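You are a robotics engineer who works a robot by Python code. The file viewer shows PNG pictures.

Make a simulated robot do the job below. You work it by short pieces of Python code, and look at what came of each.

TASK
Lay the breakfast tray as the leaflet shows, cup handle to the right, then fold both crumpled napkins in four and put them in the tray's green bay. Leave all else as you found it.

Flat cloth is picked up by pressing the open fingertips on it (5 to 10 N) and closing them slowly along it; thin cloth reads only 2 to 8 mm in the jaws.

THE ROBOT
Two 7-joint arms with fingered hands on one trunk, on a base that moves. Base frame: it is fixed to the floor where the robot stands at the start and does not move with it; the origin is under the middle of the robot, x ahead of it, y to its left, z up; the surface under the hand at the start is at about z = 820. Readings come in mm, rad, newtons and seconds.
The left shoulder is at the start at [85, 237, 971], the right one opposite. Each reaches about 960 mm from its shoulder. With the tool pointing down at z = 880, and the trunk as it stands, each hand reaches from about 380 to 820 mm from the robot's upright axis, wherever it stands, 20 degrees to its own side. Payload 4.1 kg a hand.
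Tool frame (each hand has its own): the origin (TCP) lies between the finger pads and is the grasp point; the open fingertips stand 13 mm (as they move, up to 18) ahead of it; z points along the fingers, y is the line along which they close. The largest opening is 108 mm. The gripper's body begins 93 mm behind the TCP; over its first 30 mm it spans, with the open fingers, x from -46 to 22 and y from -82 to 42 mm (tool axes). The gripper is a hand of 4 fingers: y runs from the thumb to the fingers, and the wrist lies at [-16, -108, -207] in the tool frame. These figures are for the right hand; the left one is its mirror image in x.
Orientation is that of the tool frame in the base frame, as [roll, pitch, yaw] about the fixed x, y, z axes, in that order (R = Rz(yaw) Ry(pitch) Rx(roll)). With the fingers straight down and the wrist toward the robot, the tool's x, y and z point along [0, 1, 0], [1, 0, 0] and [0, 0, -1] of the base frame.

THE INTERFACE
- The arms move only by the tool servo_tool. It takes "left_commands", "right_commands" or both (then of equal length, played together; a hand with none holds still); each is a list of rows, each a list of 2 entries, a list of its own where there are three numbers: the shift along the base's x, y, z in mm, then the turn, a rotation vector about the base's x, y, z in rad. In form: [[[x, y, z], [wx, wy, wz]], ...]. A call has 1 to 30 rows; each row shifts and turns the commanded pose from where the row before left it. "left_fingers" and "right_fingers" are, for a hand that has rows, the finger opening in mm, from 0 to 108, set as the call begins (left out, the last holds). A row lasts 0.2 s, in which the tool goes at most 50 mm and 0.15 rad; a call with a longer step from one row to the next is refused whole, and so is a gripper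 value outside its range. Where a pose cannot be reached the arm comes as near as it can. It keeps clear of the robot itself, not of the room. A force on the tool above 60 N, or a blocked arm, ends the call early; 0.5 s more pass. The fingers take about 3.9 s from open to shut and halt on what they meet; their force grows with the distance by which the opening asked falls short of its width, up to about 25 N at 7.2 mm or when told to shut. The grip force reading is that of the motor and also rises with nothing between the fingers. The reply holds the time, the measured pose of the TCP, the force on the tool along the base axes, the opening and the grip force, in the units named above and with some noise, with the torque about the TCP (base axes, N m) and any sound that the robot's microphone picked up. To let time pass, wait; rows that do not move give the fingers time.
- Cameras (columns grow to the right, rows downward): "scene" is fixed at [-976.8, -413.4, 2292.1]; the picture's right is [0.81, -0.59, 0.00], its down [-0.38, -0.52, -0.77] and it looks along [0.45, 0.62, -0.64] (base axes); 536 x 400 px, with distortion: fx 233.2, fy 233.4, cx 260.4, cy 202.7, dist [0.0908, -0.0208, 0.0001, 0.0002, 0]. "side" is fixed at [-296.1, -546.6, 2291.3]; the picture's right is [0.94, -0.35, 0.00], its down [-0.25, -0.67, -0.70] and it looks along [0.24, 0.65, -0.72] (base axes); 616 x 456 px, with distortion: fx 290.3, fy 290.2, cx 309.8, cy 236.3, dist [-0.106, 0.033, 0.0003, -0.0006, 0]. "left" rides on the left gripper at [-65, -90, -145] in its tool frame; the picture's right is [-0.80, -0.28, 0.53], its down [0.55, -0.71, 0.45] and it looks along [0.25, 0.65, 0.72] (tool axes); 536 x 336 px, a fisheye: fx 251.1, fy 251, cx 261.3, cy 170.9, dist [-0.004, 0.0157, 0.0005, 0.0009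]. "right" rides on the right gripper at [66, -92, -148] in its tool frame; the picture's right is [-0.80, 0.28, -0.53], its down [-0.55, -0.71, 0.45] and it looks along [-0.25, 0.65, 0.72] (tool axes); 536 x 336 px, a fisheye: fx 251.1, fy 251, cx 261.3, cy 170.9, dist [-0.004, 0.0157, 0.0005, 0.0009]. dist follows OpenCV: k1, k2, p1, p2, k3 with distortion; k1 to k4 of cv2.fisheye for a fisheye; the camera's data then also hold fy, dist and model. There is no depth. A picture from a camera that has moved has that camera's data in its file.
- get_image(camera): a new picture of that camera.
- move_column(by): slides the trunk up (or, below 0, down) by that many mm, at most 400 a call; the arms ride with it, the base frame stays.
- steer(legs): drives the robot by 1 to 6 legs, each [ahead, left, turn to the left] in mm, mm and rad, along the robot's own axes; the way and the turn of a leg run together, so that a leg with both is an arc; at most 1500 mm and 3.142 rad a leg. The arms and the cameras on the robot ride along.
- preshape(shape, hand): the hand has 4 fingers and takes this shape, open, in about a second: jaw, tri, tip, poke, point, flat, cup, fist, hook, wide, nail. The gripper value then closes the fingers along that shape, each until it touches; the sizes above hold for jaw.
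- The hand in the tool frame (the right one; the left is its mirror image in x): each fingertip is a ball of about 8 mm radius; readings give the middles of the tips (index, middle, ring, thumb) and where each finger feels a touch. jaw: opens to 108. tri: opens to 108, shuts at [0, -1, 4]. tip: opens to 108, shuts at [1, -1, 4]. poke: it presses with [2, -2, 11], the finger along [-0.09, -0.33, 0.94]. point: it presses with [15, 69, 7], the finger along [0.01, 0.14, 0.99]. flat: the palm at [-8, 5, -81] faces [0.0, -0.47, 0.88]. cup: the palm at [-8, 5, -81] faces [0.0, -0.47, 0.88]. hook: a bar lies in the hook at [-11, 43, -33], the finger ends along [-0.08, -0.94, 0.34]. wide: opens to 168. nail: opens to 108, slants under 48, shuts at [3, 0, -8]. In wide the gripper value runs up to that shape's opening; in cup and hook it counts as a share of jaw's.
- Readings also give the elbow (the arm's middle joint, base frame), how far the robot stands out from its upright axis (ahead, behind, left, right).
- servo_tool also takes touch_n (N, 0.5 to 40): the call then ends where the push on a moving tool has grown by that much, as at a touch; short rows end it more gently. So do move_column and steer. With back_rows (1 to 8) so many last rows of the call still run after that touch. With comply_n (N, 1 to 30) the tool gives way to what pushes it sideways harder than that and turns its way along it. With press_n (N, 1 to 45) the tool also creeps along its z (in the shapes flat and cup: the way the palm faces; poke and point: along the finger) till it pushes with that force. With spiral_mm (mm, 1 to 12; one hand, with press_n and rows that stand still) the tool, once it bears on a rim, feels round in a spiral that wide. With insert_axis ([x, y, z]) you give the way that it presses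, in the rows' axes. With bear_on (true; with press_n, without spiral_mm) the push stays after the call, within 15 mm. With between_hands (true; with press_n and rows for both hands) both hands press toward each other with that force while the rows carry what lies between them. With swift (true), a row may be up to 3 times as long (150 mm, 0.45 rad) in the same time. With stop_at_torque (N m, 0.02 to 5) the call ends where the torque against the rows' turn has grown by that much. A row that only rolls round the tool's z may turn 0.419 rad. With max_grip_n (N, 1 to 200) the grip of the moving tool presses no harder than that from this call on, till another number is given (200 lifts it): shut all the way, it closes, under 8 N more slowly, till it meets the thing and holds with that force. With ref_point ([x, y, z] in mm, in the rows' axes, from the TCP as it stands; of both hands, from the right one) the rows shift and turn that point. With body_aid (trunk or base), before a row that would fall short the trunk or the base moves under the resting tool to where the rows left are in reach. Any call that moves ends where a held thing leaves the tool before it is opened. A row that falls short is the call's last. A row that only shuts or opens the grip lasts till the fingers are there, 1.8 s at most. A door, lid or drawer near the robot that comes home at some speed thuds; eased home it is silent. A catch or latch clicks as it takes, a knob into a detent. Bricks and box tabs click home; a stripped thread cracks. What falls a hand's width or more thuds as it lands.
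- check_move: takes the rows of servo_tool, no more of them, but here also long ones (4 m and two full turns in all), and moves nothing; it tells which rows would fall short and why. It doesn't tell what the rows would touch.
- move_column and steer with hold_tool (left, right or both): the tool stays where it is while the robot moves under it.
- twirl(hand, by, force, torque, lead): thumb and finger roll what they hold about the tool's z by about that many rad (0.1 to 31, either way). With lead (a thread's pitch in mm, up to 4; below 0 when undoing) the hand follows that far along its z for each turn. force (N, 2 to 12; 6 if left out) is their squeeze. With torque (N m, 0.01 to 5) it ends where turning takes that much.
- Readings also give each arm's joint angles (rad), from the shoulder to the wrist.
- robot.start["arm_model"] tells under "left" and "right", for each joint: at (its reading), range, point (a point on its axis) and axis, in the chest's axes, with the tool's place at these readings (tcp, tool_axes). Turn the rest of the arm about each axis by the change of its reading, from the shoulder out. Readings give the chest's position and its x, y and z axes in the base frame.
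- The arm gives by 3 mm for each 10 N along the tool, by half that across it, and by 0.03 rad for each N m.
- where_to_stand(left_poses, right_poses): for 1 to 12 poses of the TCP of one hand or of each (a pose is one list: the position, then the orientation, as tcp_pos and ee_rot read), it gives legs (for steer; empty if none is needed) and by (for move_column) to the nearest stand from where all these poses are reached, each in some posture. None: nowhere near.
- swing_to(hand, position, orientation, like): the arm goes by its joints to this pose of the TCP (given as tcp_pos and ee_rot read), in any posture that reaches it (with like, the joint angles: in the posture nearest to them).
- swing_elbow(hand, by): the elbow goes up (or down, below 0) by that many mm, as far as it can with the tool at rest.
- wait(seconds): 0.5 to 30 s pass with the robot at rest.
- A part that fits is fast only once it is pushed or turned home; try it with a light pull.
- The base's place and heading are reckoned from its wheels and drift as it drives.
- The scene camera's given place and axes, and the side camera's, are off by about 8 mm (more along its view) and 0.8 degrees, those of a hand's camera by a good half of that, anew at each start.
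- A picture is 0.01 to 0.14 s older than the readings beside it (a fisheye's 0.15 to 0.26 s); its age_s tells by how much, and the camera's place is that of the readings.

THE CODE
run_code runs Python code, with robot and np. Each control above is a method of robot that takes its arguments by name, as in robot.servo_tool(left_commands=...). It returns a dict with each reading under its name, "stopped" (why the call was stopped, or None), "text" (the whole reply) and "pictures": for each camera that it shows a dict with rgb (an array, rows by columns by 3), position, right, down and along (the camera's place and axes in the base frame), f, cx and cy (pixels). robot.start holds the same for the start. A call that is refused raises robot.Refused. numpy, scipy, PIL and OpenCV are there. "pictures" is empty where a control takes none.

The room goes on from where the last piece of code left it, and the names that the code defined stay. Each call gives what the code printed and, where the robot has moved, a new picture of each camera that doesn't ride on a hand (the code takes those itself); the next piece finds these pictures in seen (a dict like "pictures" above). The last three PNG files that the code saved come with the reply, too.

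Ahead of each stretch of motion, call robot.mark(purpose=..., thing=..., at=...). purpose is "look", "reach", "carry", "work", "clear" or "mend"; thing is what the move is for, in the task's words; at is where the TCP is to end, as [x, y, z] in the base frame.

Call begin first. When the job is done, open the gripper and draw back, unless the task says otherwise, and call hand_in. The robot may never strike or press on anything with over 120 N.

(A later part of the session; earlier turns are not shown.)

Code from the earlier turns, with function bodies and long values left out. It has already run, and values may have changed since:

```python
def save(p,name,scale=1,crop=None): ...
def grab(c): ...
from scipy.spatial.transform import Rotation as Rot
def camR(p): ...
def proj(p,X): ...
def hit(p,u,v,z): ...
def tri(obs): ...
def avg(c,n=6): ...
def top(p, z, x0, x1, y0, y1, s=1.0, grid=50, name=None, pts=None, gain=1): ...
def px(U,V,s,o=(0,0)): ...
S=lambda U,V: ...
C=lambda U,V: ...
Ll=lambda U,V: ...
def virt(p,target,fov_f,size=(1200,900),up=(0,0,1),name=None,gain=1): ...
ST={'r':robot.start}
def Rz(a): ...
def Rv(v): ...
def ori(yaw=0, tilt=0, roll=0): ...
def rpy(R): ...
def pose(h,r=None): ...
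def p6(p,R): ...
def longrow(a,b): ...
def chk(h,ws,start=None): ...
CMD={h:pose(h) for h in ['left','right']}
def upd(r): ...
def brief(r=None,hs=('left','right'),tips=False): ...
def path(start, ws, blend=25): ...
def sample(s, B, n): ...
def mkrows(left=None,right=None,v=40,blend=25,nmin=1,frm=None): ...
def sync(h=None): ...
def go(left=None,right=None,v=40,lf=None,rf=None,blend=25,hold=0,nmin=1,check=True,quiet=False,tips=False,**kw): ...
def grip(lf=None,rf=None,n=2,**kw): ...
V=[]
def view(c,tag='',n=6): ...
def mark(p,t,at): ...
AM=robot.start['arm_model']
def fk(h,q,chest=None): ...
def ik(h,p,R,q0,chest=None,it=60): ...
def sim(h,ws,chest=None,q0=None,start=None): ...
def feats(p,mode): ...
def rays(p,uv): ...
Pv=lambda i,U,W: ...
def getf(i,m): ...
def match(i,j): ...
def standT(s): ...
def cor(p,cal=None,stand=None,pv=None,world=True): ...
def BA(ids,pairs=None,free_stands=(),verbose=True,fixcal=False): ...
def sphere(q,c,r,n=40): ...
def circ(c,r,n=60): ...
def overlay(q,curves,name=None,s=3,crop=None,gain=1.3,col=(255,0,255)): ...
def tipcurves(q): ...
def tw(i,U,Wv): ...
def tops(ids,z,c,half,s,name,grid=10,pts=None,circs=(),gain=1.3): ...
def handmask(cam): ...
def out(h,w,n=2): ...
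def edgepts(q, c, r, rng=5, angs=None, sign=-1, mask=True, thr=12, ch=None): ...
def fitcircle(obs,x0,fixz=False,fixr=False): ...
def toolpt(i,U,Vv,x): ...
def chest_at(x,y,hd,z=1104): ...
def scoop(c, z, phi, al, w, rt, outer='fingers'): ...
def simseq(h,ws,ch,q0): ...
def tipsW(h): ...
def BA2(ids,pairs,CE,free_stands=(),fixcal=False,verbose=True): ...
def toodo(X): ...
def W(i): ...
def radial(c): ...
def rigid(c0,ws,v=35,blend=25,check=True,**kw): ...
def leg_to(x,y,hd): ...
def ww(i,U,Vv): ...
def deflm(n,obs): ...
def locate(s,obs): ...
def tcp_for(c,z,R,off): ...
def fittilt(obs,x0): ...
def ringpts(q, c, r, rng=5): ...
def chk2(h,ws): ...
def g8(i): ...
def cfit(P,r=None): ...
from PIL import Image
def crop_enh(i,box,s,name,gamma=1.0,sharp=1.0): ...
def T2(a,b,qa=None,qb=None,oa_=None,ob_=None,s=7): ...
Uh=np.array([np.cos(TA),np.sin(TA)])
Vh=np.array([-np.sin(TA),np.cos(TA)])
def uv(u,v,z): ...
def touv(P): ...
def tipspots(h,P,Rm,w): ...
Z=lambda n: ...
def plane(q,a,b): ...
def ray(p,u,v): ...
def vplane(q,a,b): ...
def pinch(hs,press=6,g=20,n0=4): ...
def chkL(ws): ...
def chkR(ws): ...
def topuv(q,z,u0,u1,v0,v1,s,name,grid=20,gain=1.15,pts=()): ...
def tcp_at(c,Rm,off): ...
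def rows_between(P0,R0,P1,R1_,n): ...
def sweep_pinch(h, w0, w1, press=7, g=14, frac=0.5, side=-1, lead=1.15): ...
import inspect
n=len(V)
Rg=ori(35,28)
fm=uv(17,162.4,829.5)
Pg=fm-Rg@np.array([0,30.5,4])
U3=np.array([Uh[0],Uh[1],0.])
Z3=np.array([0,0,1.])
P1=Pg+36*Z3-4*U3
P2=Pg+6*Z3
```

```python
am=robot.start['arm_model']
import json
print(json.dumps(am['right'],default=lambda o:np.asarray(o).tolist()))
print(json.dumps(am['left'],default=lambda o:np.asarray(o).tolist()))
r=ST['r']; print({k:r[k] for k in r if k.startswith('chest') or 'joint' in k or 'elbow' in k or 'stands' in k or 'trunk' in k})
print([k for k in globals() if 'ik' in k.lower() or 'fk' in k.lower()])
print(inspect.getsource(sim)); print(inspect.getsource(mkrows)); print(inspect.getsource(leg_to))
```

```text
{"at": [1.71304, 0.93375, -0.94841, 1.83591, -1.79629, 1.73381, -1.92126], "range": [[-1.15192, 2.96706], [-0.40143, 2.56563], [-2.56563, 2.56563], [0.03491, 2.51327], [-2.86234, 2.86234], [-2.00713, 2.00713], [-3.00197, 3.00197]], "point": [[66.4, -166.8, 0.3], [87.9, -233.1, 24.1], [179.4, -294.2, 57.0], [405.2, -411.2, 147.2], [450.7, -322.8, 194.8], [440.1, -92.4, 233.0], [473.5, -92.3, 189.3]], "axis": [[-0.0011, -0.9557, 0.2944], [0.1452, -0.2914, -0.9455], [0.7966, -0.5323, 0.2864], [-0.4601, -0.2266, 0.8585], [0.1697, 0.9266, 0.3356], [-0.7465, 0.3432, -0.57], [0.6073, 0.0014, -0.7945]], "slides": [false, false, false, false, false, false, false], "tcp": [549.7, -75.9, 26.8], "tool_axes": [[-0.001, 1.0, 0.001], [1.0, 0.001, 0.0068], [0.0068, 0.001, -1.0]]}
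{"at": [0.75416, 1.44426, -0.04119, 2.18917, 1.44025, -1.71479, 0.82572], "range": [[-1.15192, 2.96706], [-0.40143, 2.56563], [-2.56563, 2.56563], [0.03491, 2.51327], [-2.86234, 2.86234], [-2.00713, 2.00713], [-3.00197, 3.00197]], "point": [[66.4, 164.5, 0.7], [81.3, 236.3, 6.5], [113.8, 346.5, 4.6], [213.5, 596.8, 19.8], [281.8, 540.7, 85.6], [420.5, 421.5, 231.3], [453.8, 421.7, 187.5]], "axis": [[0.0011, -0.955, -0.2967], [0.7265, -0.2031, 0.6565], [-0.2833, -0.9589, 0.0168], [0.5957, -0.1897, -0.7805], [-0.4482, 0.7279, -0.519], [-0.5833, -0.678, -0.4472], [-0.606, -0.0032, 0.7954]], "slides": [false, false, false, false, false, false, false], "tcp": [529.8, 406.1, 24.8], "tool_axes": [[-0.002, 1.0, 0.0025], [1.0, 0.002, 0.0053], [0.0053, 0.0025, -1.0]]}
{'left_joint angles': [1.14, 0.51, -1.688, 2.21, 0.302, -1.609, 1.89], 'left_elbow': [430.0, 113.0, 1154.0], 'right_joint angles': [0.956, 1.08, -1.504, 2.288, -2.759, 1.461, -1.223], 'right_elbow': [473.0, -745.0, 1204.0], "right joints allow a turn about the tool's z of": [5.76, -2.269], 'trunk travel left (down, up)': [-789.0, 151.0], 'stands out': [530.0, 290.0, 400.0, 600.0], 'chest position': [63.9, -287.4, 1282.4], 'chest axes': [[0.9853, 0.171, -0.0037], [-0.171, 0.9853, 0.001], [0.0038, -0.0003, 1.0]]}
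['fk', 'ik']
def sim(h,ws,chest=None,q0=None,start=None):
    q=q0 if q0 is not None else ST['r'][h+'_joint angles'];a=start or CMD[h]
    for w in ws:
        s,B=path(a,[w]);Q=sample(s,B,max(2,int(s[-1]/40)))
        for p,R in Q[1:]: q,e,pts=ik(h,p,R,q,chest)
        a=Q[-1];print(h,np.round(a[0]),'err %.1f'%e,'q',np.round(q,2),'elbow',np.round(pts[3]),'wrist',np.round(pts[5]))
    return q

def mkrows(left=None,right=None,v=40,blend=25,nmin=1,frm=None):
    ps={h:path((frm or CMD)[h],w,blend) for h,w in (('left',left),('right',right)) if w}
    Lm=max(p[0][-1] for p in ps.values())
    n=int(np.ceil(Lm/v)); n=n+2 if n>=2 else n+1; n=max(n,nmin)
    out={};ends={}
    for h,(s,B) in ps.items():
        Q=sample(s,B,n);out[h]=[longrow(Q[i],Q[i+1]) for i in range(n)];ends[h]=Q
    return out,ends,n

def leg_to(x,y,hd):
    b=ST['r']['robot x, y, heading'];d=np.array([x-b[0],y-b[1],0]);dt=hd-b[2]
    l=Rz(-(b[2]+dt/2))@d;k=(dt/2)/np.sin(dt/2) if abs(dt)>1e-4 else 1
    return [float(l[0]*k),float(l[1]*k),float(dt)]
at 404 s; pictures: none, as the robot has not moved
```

```python
from scipy.optimize import least_squares
def chest_at(x=None,y=None,hd=None,z=None):
    b_=ST['r']['robot x, y, heading']; c0=np.array(ST['r']['chest position'],float); A0=np.array(ST['r']['chest axes']).T
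    x=b_[0] if x is None else x; y=b_[1] if y is None else y; hd=b_[2] if hd is None else hd
    Rr=Rz(hd-b_[2]); c=np.array([x,y,0])+Rr@(c0-np.array([b_[0],b_[1],0]))
    if z is not None: c[2]=z
    return c,Rr@A0
def bestq(h,P,Rm,q0,chest=None):
    rg=np.array(AM[h]['range'])
    def f(q):
        t,Rt,pts,ax=fk(h,q,chest)
        m=np.minimum(q-rg[:,0],rg[:,1]-q)
        return np.r_[(P-t)/3,Rot.from_matrix(Rm@Rt.T).as_rotvec()*100,np.maximum(0,0.45-m)*2,(q-q0)*0.02]
    s_=least_squares(f,np.clip(q0,rg[:,0]+.01,rg[:,1]-.01),bounds=(rg[:,0],rg[:,1]),max_nfev=60)
    q=s_.x; t,Rt,pts,ax=fk(h,q,chest); m=np.minimum(q-rg[:,0],rg[:,1]-q)
    return q,np.linalg.norm(P-t)+100*Rot.from_matrix(Rm@Rt.T).magnitude(),m.min(),int(m.argmin())+1,pts
qR=np.array(ST['r']['right_joint angles']); qL=np.array(ST['r']['left_joint angles'])
qRf=qR.copy(); qRf[4]+=np.pi; qRf[5]*=-1; qRf[6]+=np.pi
def tab(h,P,yaws,tilt,q0,chest=None):
    o=[]
    for y in yaws:
        q,e,m,j,pts=bestq(h,P,ori(y,tilt),q0,chest); o.append('%d:%s'%(y,'X%d'%j if e>2 else '%.2f(j%d)'%(m,j)))
    return ' '.join(o)
ys=[-60,-40,-20,0,20,40,60,80,100]
for nm,P,tl in [('C',uv(-8,150,826),28),('edge205',uv(-8,205,826),28),('far hi',uv(268,250,1120),0),('far lo',uv(268,340,840),0),('bay near',uv(63,480,850),10),('bay hi',uv(200,480,1000),0)]:
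    print(nm,'R now ',tab('right',P,ys,tl,qR)); print(nm,'R flip',tab('right',P,ys,tl,qRf))
ys=[-80,-60,-40,-20,0,20,40,60,80]
for nm,P,tl in [('edge335',uv(-8,335,826),28),('near hi',uv(-10,280,1120),0),('near mid',uv(-25,200,980),0),('near lo',uv(-25,340,840),0),('bay near',uv(63,610,850),10),('bay hi',uv(200,610,1000),0)]:
    print(nm,'L now ',tab('left',P,ys,tl,qL))
```

```text
C R now  -60:0.24(j3) -40:0.16(j3) -20:0.06(j3) 0:X3 20:X5 40:0.13(j5) 60:0.24(j7) 80:0.26(j7) 100:0.23(j5)
C R flip -60:X6 -40:0.45(j6) -20:0.45(j4) 0:0.37(j4) 20:0.38(j4) 40:0.47(j4) 60:0.25(j7) 80:0.57(j4) 100:0.78(j4)
edge205 R now  -60:0.26(j3) -40:0.21(j3) -20:0.14(j6) 0:0.00(j3) 20:X3 40:0.05(j5) 60:0.20(j5) 80:0.26(j7) 100:0.27(j7)
edge205 R flip -60:X6 -40:0.41(j2) -20:0.45(j6) 0:0.40(j4) 20:0.37(j4) 40:0.43(j4) 60:0.53(j7) 80:0.56(j4) 100:0.72(j4)
far hi R now  -60:0.45(j6) -40:0.45(j6) -20:0.45(j6) 0:0.49(j6) 20:0.74(j6) 40:0.33(j7) 60:X7 80:X7 100:0.01(j3)
far hi R flip -60:0.44(j7) -40:0.45(j6) -20:0.45(j6) 0:0.46(j6) 20:0.50(j4) 40:0.54(j4) 60:0.62(j4) 80:0.77(j4) 100:0.70(j5)
far lo R now  -60:0.45(j6) -40:0.45(j6) -20:0.45(j5) 0:0.45(j5) 20:0.45(j5) 40:0.61(j7) 60:X7 80:0.12(j3) 100:0.08(j3)
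far lo R flip -60:0.36(j7) -40:0.45(j6) -20:0.50(j6) 0:0.75(j6) 20:0.90(j4) 40:0.91(j4) 60:0.81(j3) 80:0.84(j3) 100:0.93(j2)
bay near R now  -60:0.14(j2) -40:0.20(j2) -20:0.29(j2) 0:0.40(j2) 20:0.38(j5) 40:0.13(j5) 60:0.14(j5) 80:0.45(j5) 100:0.45(j5)
bay near R flip -60:X6 -40:0.00(j7) -20:0.17(j7) 0:0.33(j6) 20:0.45(j6) 40:0.52(j4) 60:0.53(j4) 80:0.57(j4) 100:0.64(j3)
bay hi R now  -60:0.37(j2) -40:0.45(j6) -20:0.45(j6) 0:0.45(j6) 20:0.53(j5) 40:0.66(j5) 60:0.45(j7) 80:X7 100:0.17(j3)
bay hi R flip -60:0.28(j7) -40:0.35(j7) -20:0.45(j6) 0:0.45(j6) 20:0.64(j6) 40:0.64(j4) 60:0.66(j4) 80:0.73(j4) 100:0.86(j4)
edge335 L now  -80:0.67(j4) -60:0.58(j4) -40:0.51(j4) -20:0.48(j4) 0:0.45(j6) 20:0.45(j6) 40:0.27(j2) 60:0.04(j2) 80:X2
near hi L now  -80:0.15(j4) -60:0.05(j4) -40:0.00(j4) -20:0.00(j4) 0:0.01(j4) 20:0.09(j4) 40:0.16(j7) 60:0.20(j7) 80:0.15(j7)
near mid L now  -80:0.40(j4) -60:0.33(j4) -40:0.28(j4) -20:0.28(j4) 0:0.31(j4) 20:0.29(j7) 40:0.03(j7) 60:X7 80:0.03(j2)
near lo L now  -80:0.41(j4) -60:0.35(j4) -40:0.29(j4) -20:0.28(j4) 0:0.25(j4) 20:0.24(j6) 40:0.06(j6) 60:X6 80:X6
bay near L now  -80:0.62(j3) -60:0.53(j4) -40:0.45(j4) -20:0.39(j4) 0:0.26(j4) 20:0.20(j4) 40:0.24(j6) 60:0.00(j6) 80:X6
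bay hi L now  -80:0.56(j5) -60:0.53(j4) -40:0.40(j4) -20:0.32(j4) 0:0.28(j4) 20:0.27(j4) 40:0.26(j4) 60:0.30(j4) 80:0.24(j7)
at 404 s; pictures: none, as the robot has not moved
```

```python
def chkgo(left=None,right=None,v=40,blend=25,nmin=1):
    rows,Q,n=mkrows(left,right,v,blend,nmin)
    if n>30: return 'n=%d'%n
    return 'n=%d '%n+robot.check_move(**{h+'_commands':rows[h] for h in rows})['text'].split('\n')[0][:170]
for yw in (35,38,42,46):
  for tl in (28,):
    Rg=ori(yw,tl); dd=np.array([np.cos(np.radians(yw)),np.sin(np.radians(yw)),0])
    Pf=uv(-8,152,826)
    fm=Pf+27*dd; fm[2]=829.5
    Pg=fm-Rg@np.array([0,30.5,4])
    P0=uv(15,142,852)
    print(yw,tl,np.round(touv(Pg),1),chkgo(right=[(P0,ori(yw-3,4)),(Pg+30*Z3-3*U3,Rg),(Pg+6*Z3,Rg)],v=25,blend=10))
```

```text
35 28 [ -9.7 151.3 818.7] n=17 every row is in reach
38 28 [ -9.6 151.2 818.7] n=18 every row is in reach
42 28 [ -9.6 151.1 818.7] n=19 every row is in reach
46 28 [ -9.5 151.  818.7] n=20 every row is in reach
at 404 s; pictures: scene, side
```

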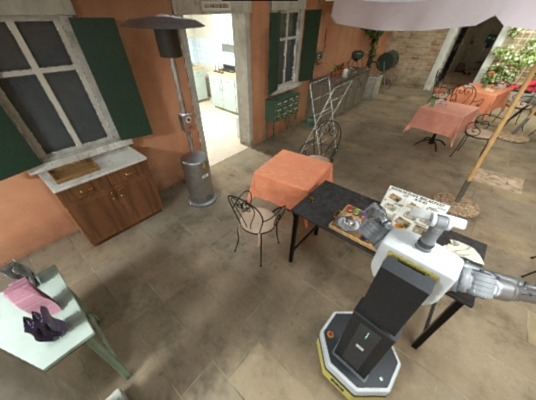

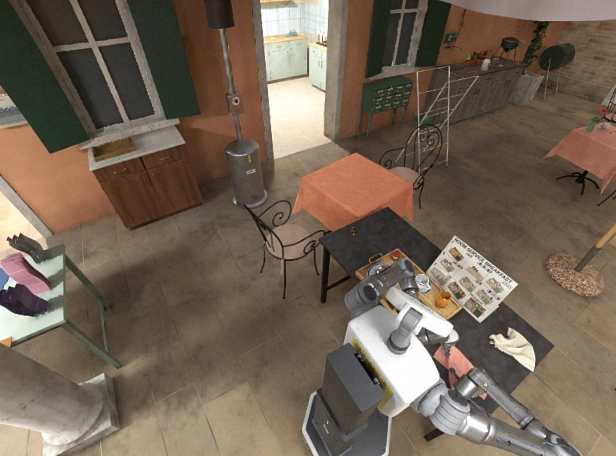

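```python
yw=38; Rg=ori(yw,28); dd=np.array([np.cos(np.radians(yw)),np.sin(np.radians(yw)),0])
Pf=uv(-8,152,826); fm=Pf+27*dd; fm[2]=829.5
Pg=fm-Rg@np.array([0,30.5,4])
mark('reach','pink napkin',Pg)
r=go(right=[(uv(15,142,852),ori(yw-3,4)),(Pg+30*Z3-3*U3,Rg),(Pg+6*Z3,Rg)],v=28,rf=46,tips=True,blend=10)
for t in tipsW('right'): print(np.round(touv(t),1),round(t[2],1))
view('left','l',2); view('right','r',2)
n=len(V); print(n)
save(V[n-2],'a.png',2); save(V[n-1],'b.png',2)
```

```text
t 408.2 stopped: None | base [56.9, -285.2, 0.169] chest z 1282.1
  right [ 493.2 -434.6  824.5] rot [  0.2 -28.2  38. ] F [0.3, 0.9, -3.4] T [0.41, -0.49, 0.1] w 45.4 g 0.0 q [-0.288, 0.96, -0.4, 2.173, -2.873, 0.307, -2.683] elb [156.0, -821.9, 1058.0]
    tips [[9.7, 30.9, 3.9], [-9.9, 30.6, 5.5], [-27.0, -7.5, -60.4], [-2.6, -31.3, 3.0]]
   > right joints allow a turn about the tool's z of: [0.873, -1.222]
  err right [ 1.6 -0.2 -0.2] [ 0.005 -0.001  0.002]
[ 13.9 172.  835.7] 835.7
[ 22.8 154.5 834.1] 834.1
[-28.  110.9 874.1] 874.1
[-30.6 137.  807. ] 807.0
194
at 408 s; pictures: scene, side, a.png, b.png
```

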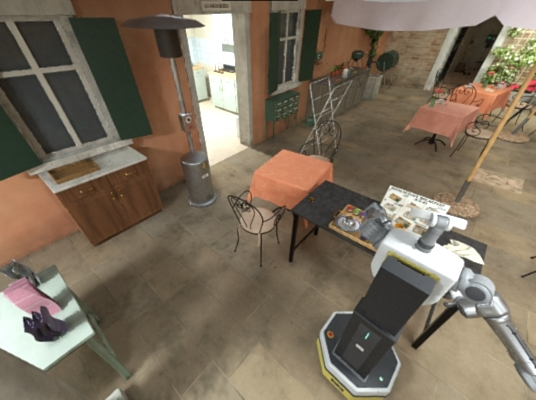

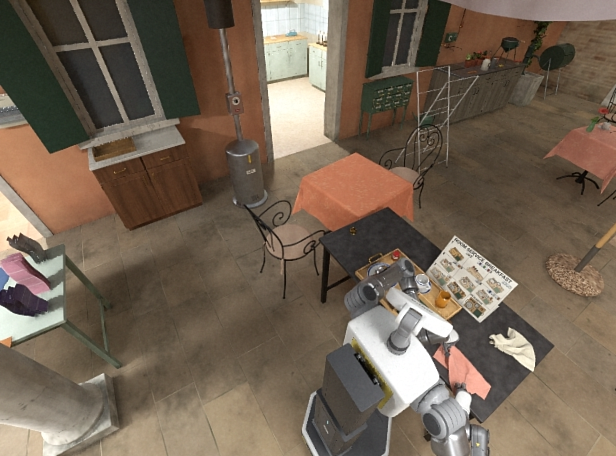

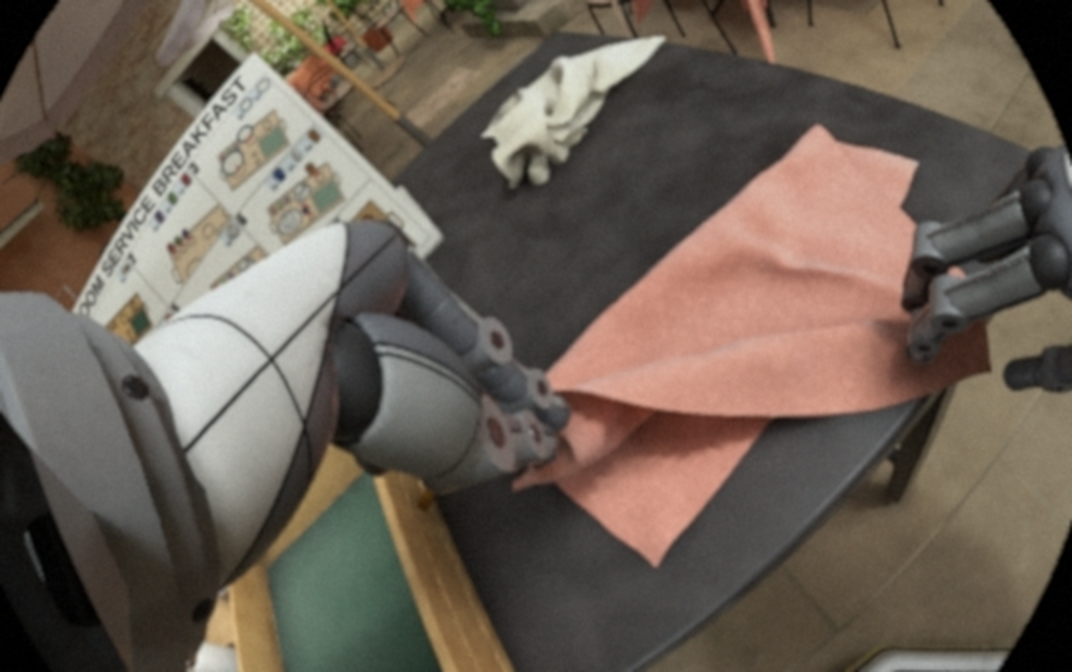

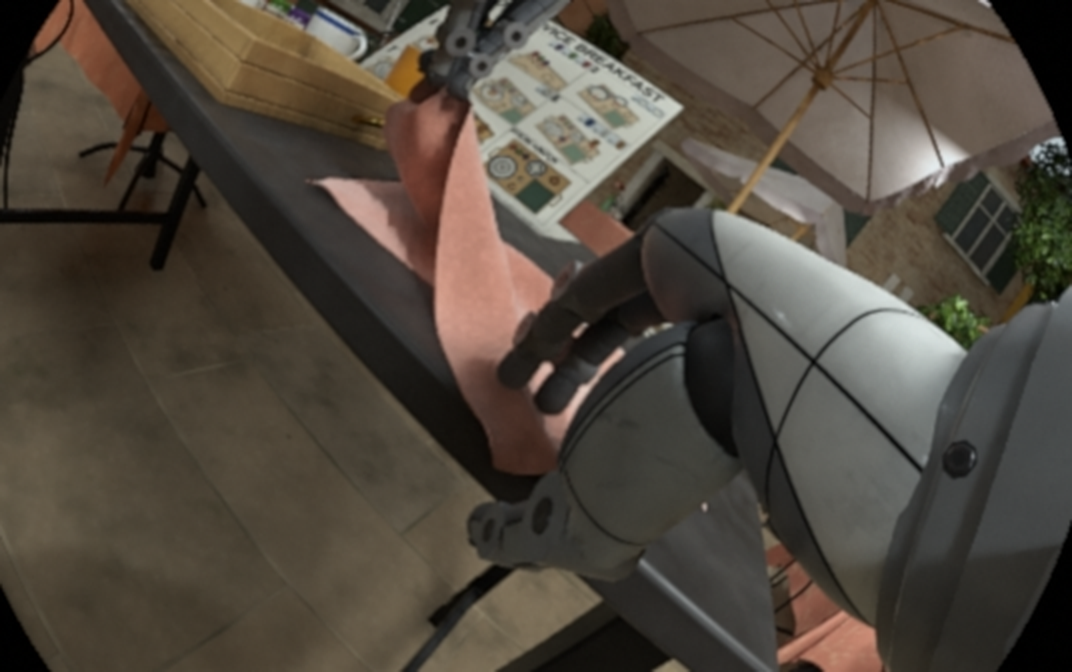

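```python
X=tri([(V[192],990/2-.25,372/2-.25),(V[193],494/2-.25,468/2-.25)]); print(X); 
X0=X[0] if isinstance(X,tuple) else X
print(touv(X0))
crop_enh(193,(200,150,340,300),6,'a.png',0.7,1.0)
crop_enh(192,(420,100,536,230),7,'b.png',0.7,1.0)
```

```text
(array([ 496.17913446, -432.39428307,  805.23588423]), [array([-0.3,  1.3]), array([1.7, 0.2])])
[ -4.8 152.2 805.2]
at 408 s; pictures: a.png, b.png
```

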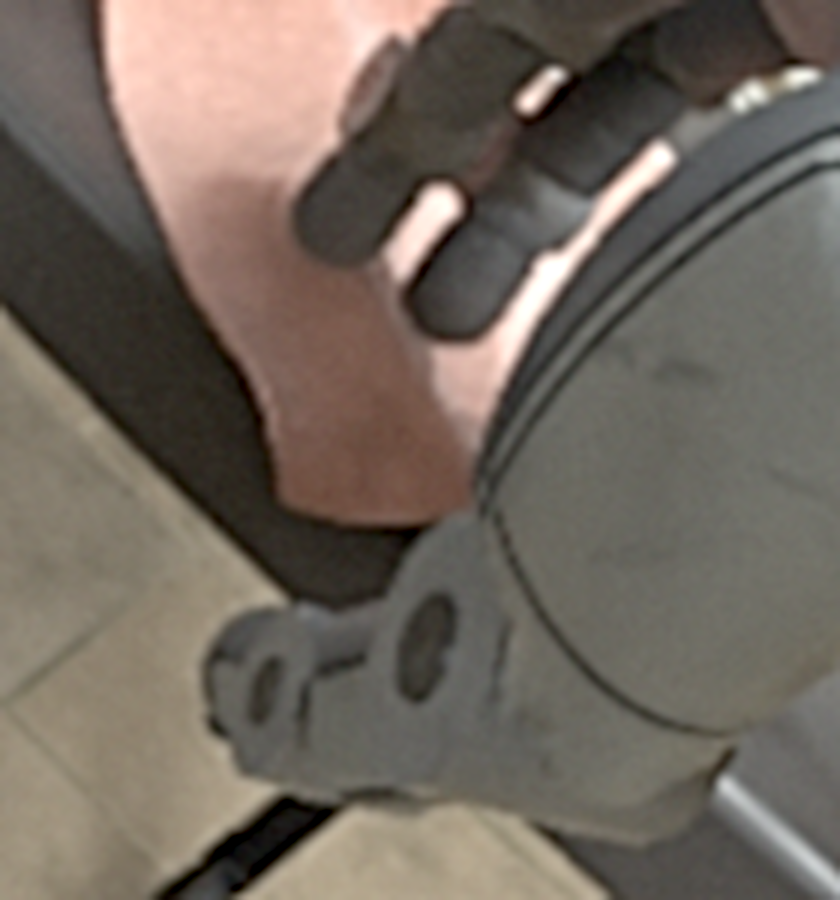

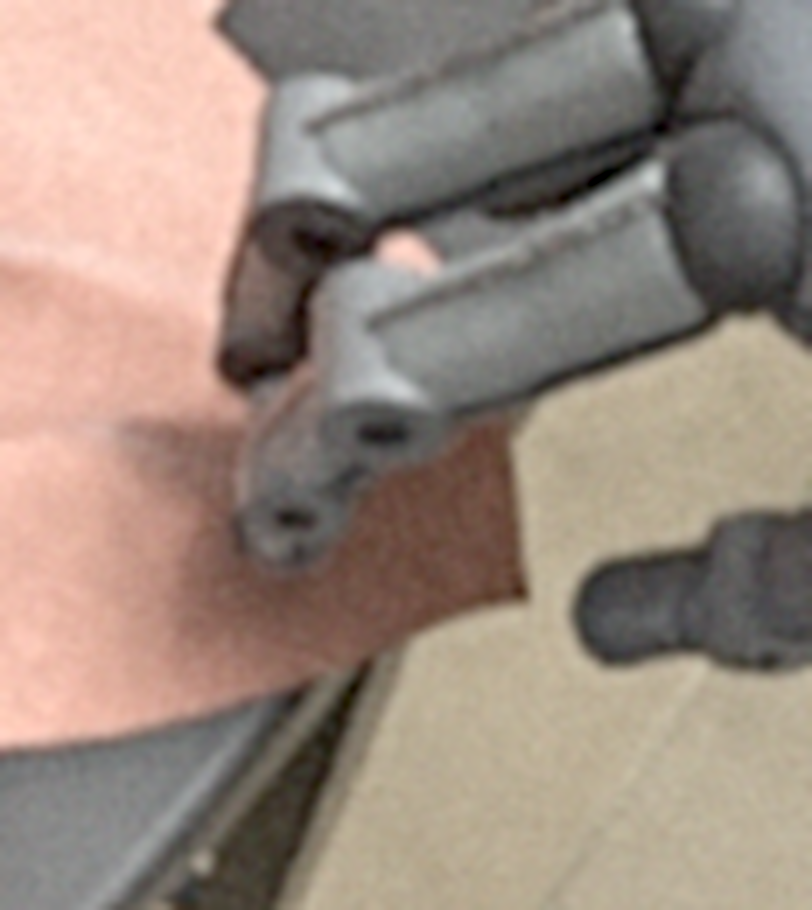

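```python
T=tipsW('right')
for i,(ox,oy,s_) in ((193,(200,150,6)),(192,(420,100,7))):
    print(i,[np.round((proj(V[i],t)-[ox,oy]+.5)*s_) for t in (T[0],T[1],T[3])])
# table edge lines drawn in both crops
from PIL import ImageDraw
for i,box,s_,nm in ((193,(140,100,340,320),4,'a.png'),(192,(400,100,536,260),6,'b.png')):
    crop_enh(i,box,s_,nm,0.6,1.0); im=Image.open(nm); d=ImageDraw.Draw(im)
    for (u_,z_,col) in ((0,820,'red'),(10,820,'yellow'),(0,795,'cyan')):
        pts=[tuple((proj(V[i],uv(u_,v_,z_))-box[:2]+.5)*s_) for v_ in range(60,330,10)]
        for q_ in pts: d.ellipse([q_[0]-2,q_[1]-2,q_[0]+2,q_[1]+2],fill=col)
    for t in (T[0],T[1],T[3]):
        q_=(proj(V[i],t)-box[:2]+.5)*s_; d.ellipse([q_[0]-4,q_[1]-4,q_[0]+4,q_[1]+4],outline='lime')
    im.save(nm)
```

```text
193 [array([374., 212.]), array([480., 293.]), array([310., 668.])]
192 [array([382., 533.]), array([396., 409.]), array([718., 636.])]
at 408 s; pictures: a.png, b.png
```

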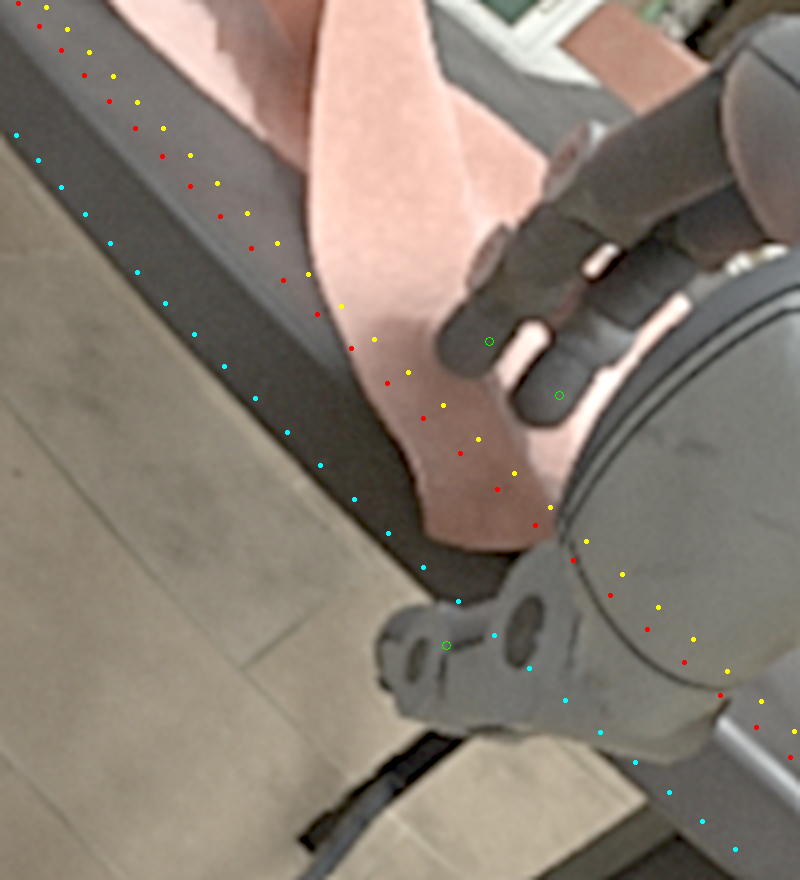

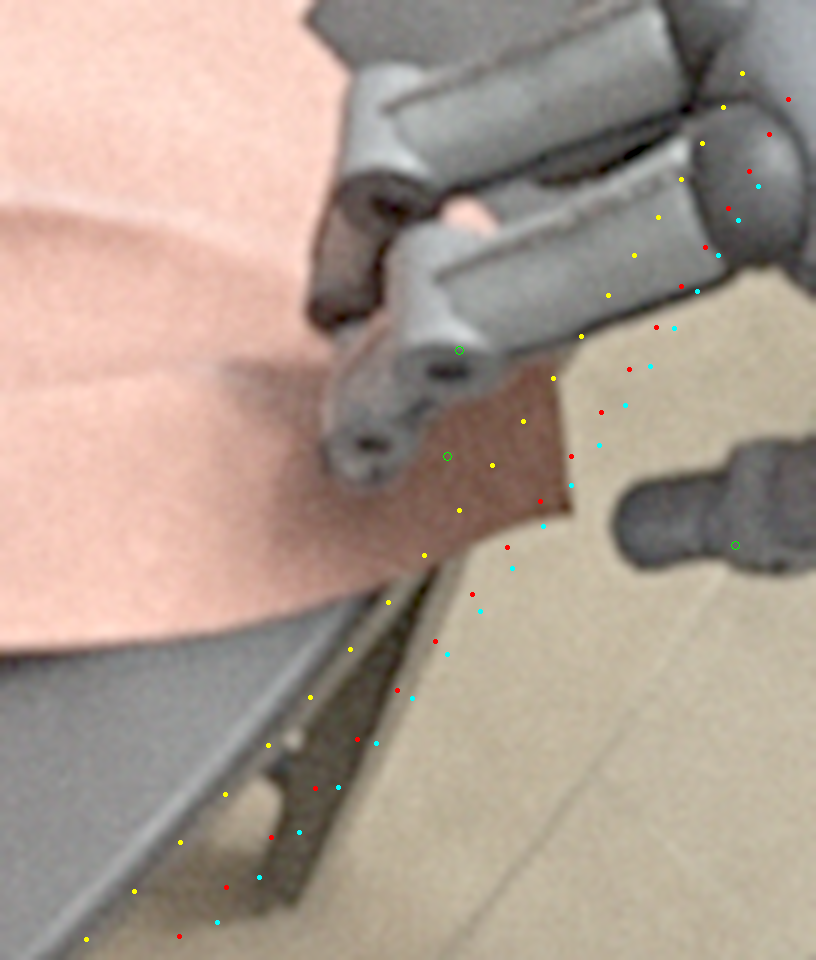

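```python
def t2(l,r_): 
    X,e=tri([(V[192],l[0]-.5,l[1]-.5),(V[193],r_[0]-.5,r_[1]-.5)]); return X,e
Xi,e1=t2((462,174.5),(257.5,186.2)); Xt,e2=t2((509.2,187.5),(243,260)); Xc,e3=t2((495.3,185.7),(246,233.7))
print(touv(Xi),touv(T[0]),e1); print(touv(Xt),touv(T[3]),e2); print(touv(Xc),e3)
bias=((Xi-T[0])+(Xt-T[3]))/2
print('corner',touv(Xc-bias),touv(Xc-(Xt-T[3])))
print({k:(v if k!='rgb' else 0) for k,v in V[192].items()})
```

```text
[ 25.8 175.5 828. ] [ 13.9 172.  835.7] [array([-0.3,  1.1]), array([1.2, 0.2])]
[-17.6 139.3 795. ] [-30.6 137.  807. ] [array([-0.7,  2.8]), array([3.7, 0.5])]
[ -4.8 152.5 805.4] [array([-0.5,  2.1]), array([2.7, 0.4])]
corner [-17.3 149.7 815.3] [-17.8 150.3 817.4]
{'position': array([ 444.1, -305.6, 1052.6]), 'right': array([-0.2474, -0.7951, -0.5538]), 'down': array([-0.6773,  0.5507, -0.4879]), 'along': array([ 0.6928,  0.2543, -0.6748]), 'f': 251.1, 'cx': 261.3, 'cy': 170.9, 'fy': 251.0, 'dist': array([-0.004 ,  0.0157,  0.0005,  0.0009]), 'model': 'fisheye', 'age_s': 0.182, 'rgb': 0, 'cam': 'left', 'tag': 'l', 'base': [56.9, -285.2, 0.169], 'stand': 3, 'tips': [[-12.1, 4.8, 4.7], [10.8, -5.7, 1.4], [27.1, -4.4, -71.0], [-2.7, -3.0, 3.1]], 'tcp': (array([ 542.8, -240.2,  915.1]), array([[-2.03668214e-04,  9.98041788e-01,  6.25503661e-02],
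       [ 9.99975479e-01, -2.34584592e-04,  6.99897496e-03],
       [ 6.99994283e-03,  6.25502577e-02, -9.98017267e-01]])), 'id': 192}
at 408 s; pictures: none, as the robot has not moved
```

```python
sync('right'); Rg=ori(38,28)
def tcp_from_thumb(Pt,Rm,w): return Pt-Rm@np.array([-2.5,-w/2-8.5,3])
Pa=tcp_from_thumb(uv(-14,148,802),Rg,52)
Pb=tcp_from_thumb(uv(-13,149,823),Rg,0)
print(touv(Pa),touv(Pb))
Pm=pose('right')[0]-2.5*Z3+3*dd
print(chkgo(right=[(Pm,Rg),(Pa,Rg),(Pb,Rg)],v=5,blend=1))
mark('reach','pink napkin',Pa)
r=go(right=[(Pm,Rg),(Pa,Rg)],v=6,rf=52,tips=True,blend=2)
for t in tipsW('right'): print(np.round(touv(t),1))
view('left','l',2); view('right','r',2)
n=len(V); print(n)
crop_enh(n-1,(170,120,340,300),5,'a.png',0.6,1.0)
crop_enh(n-2,(400,100,536,240),6,'b.png',0.6,1.0)
```

```text
[ 11.1 162.8 820.8] [ -8.6 153.9 829.6]
n=12 every row is in reach
t 409.9 stopped: None | base [56.9, -285.3, 0.169] chest z 1282.1
  right [ 509.2 -418.8  821.2] rot [ -0.4 -27.8  38.3] F [-1.3, -0.2, -4.1] T [0.63, -0.76, 0.01] w 50.9 g 0.1 q [-0.222, 0.923, -0.431, 2.152, -2.873, 0.358, -2.697] elb [173.0, -811.0, 1043.0]
    tips [[10.4, 34.2, 4.4], [-10.3, 33.8, 6.4], [-27.0, -7.5, -60.4], [-3.7, -33.8, 3.5]]
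   > right joints allow a turn about the tool's z of: [0.698, -1.222]
  err right [-0.2 -0.2  0.4] [-0.007 -0.001  0.002]
[ 35.4 186.1 833.2]
[ 44.9 167.7 831.4]
[ -8.9 123.5 871.3]
[-12.9 147.  802.4]
196
at 410 s; pictures: scene, side, a.png, b.png
```

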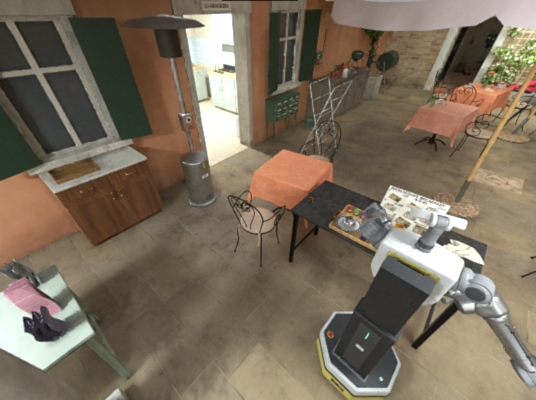

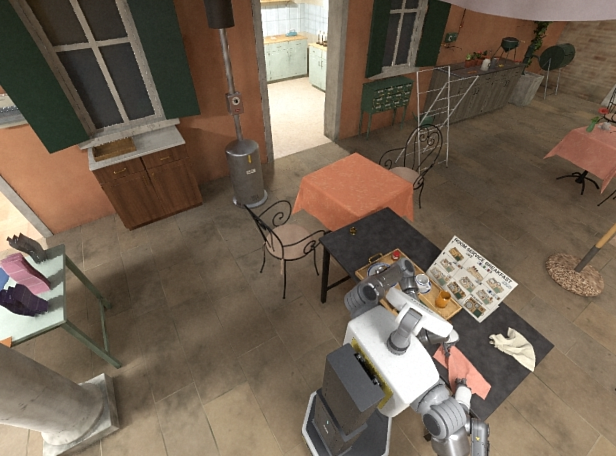

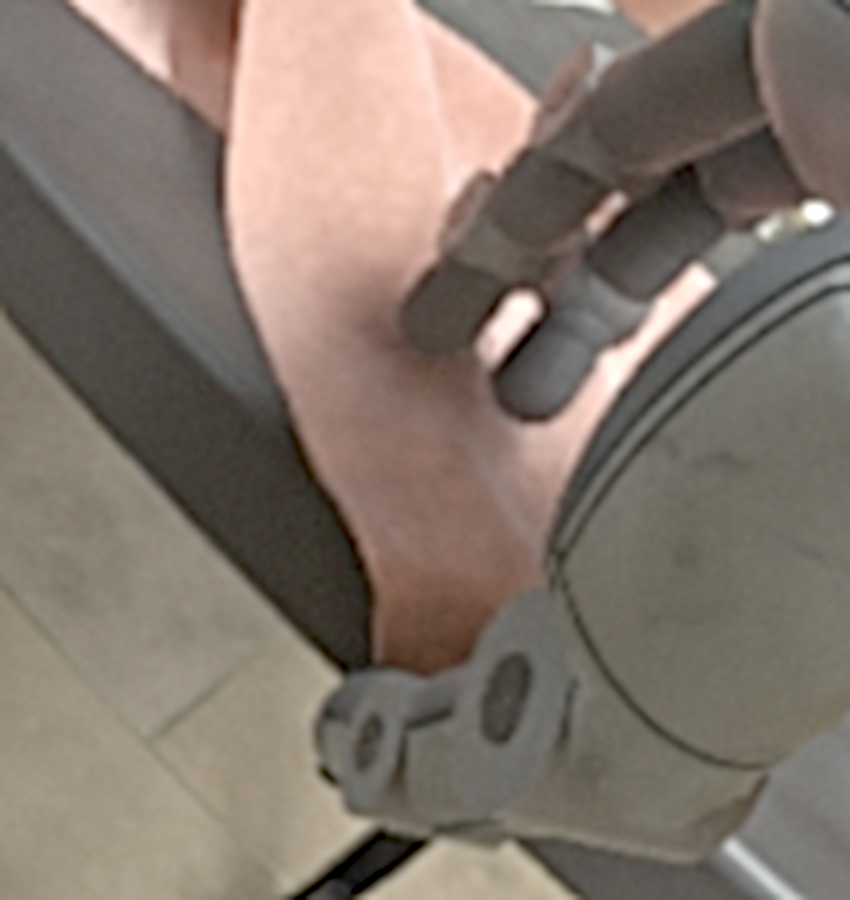

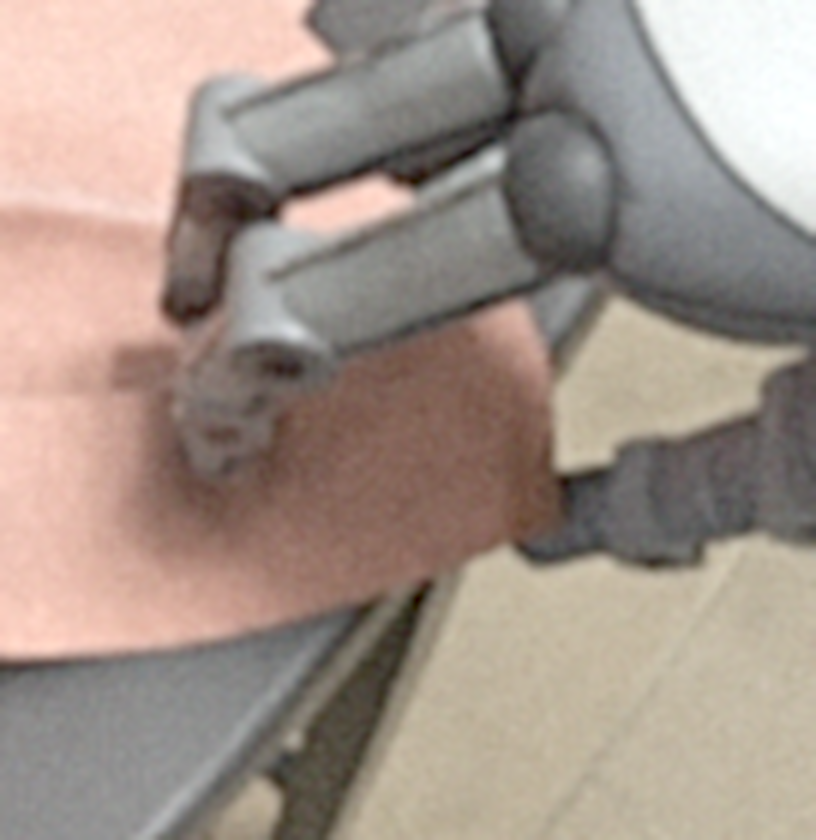

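```python
Pc=tcp_from_thumb(uv(-14.5,148,815),Rg,24)
mark('work','pink napkin',Pb)
r=go(right=[(Pc,Rg)],v=5,rf=24,tips=True,blend=2,nmin=5,max_grip_n=16)
for t in tipsW('right'): print(np.round(touv(t),1))
view('left','l',2); view('right','r',2)
n=len(V); print(n)
crop_enh(n-1,(170,120,340,300),5,'a.png',0.6,1.0)
crop_enh(n-2,(400,100,536,240),6,'b.png',0.6,1.0)
```

```text
t 411.4 stopped: None | base [56.9, -285.2, 0.169] chest z 1282.1
  right [ 499.2 -426.4  827.2] rot [ -0.4 -27.8  38.3] F [-0.3, 0.1, -3.5] T [0.48, -0.53, -0.03] w 22.2 g 0.1 q [-0.26, 0.944, -0.408, 2.182, -2.873, 0.351, -2.691] elb [163.0, -818.0, 1051.0]
    tips [[9.1, 16.6, 3.8], [-10.5, 16.9, 3.9], [-27.2, -7.6, -61.5], [0.2, -15.1, 1.8]]
   > right joints allow a turn about the tool's z of: [0.873, -1.222]
  err right [ 0.  -0.1 -0.1] [-0.007 -0.001  0.002]
[ 10.3 172.7 831.5]
[ 19.1 155.2 831.7]
[-20.8 117.8 878.2]
[-11.9 152.1 818.6]
198
at 412 s; pictures: scene, side, a.png, b.png
```

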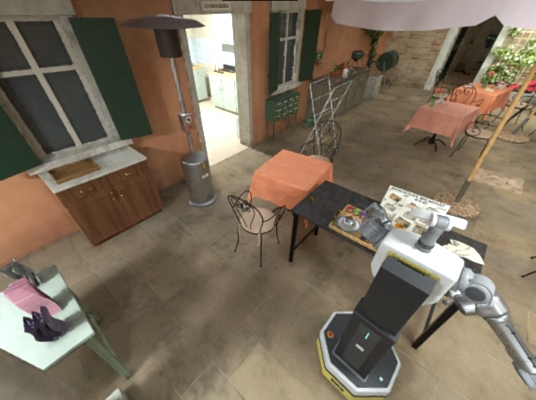

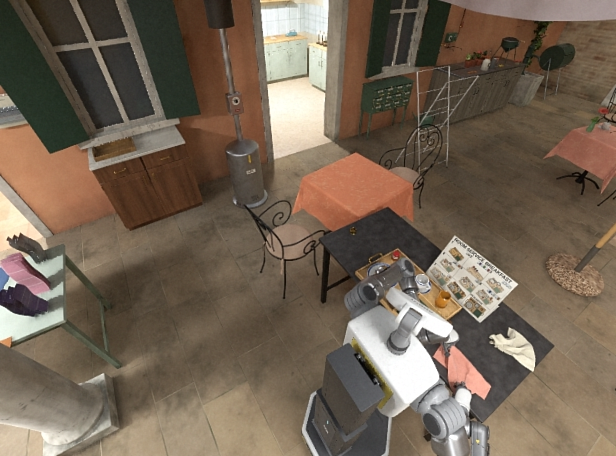

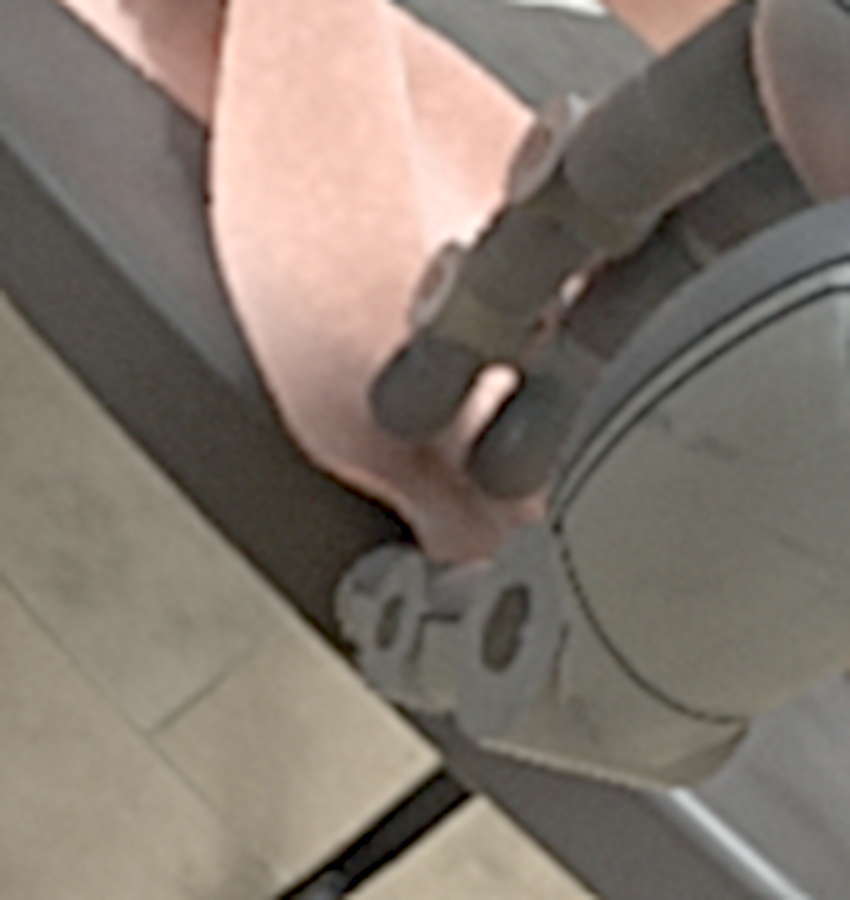

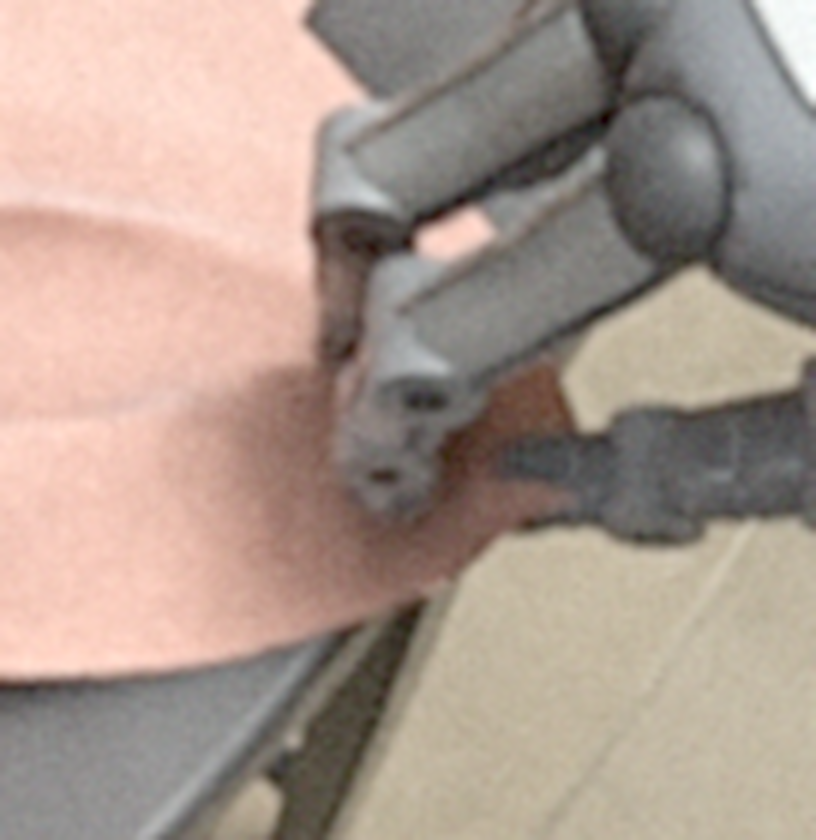

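```python
view('left','l',14); view('right','r',14)
n=len(V); print(n)
crop_enh(n-1,(215,170,305,270),9,'a.png',0.55,1.5)
crop_enh(n-2,(445,145,525,210),11,'b.png',0.55,1.5)
print([l for l in ST['r']['text'].split('\n') if 'touch' in l or 'feel' in l])
```

```text
200
[]
at 412 s; pictures: a.png, b.png
```

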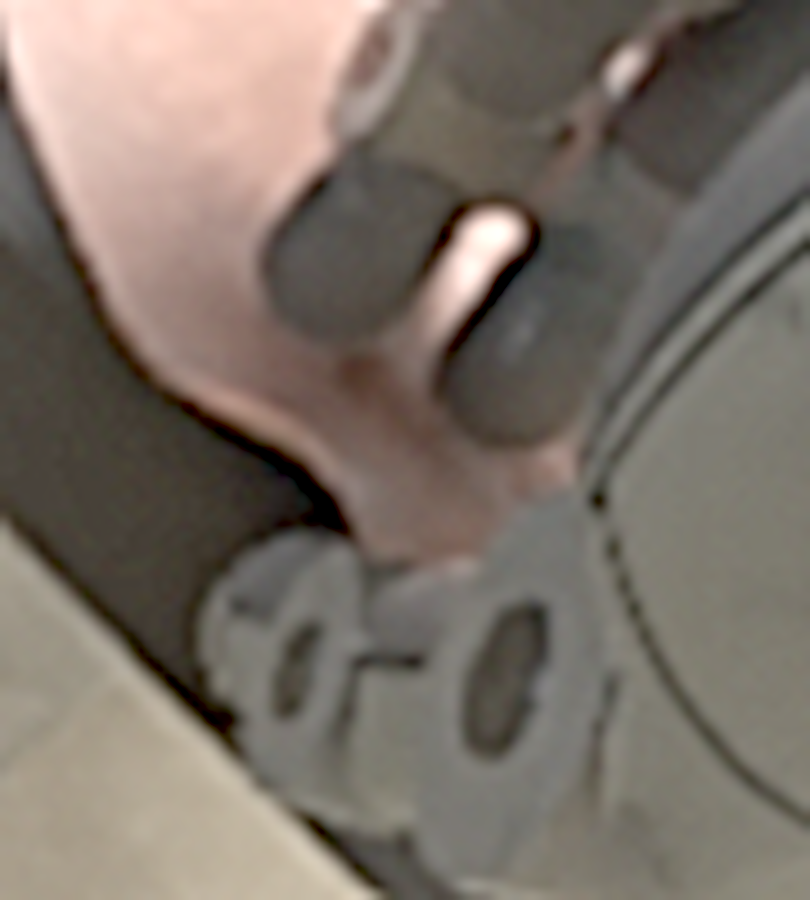

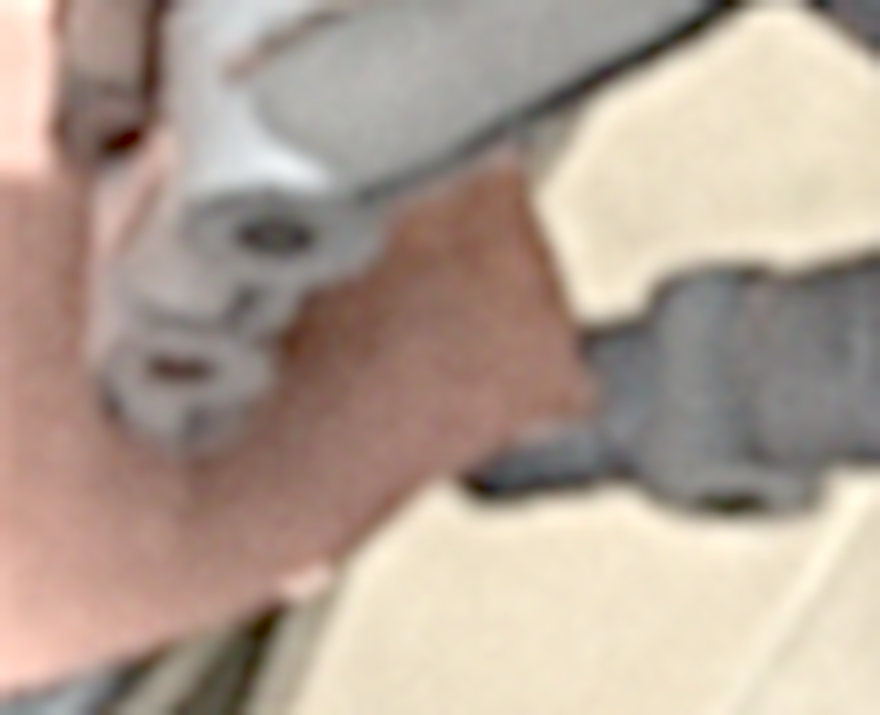

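```python
Pd=CMD['right'][0]-6*dd+3*Z3
r=go(right=[(Pd,Rg)],v=3,rf=0,tips=True,blend=1,nmin=3,hold=4,max_grip_n=16)
view('left','l',6); view('right','r',6)
n=len(V); print(n)
crop_enh(n-1,(170,120,340,300),5,'a.png',0.6,1.0)
crop_enh(n-2,(400,100,536,240),6,'b.png',0.6,1.0)
```

```text
t 414.9 stopped: None | base [56.9, -285.3, 0.169] chest z 1282.1
  right [ 494.3 -430.2  831. ] rot [ -0.4 -27.8  38.3] F [-1.0, 0.6, -3.0] T [0.56, -0.7, -0.05] w 0.0 g 16.1 q [-0.278, 0.955, -0.396, 2.197, -2.871, 0.347, -2.688] elb [158.0, -821.0, 1056.0]
    tips [[11.2, 1.6, 3.9], [-8.9, 3.1, 2.9], [-27.2, -4.1, -71.0], [0.7, -6.8, 3.5]]
   > left_mean force: [-0.11, 0.26, 2.84]
   > right_mean force: [-0.88, 0.81, -2.85]
   > right joints allow a turn about the tool's z of: [0.873, -1.222]
  err right [-0.1 -0.2  0.7] [-0.007 -0.001  0.002]
202
at 415 s; pictures: scene, side, a.png, b.png
```

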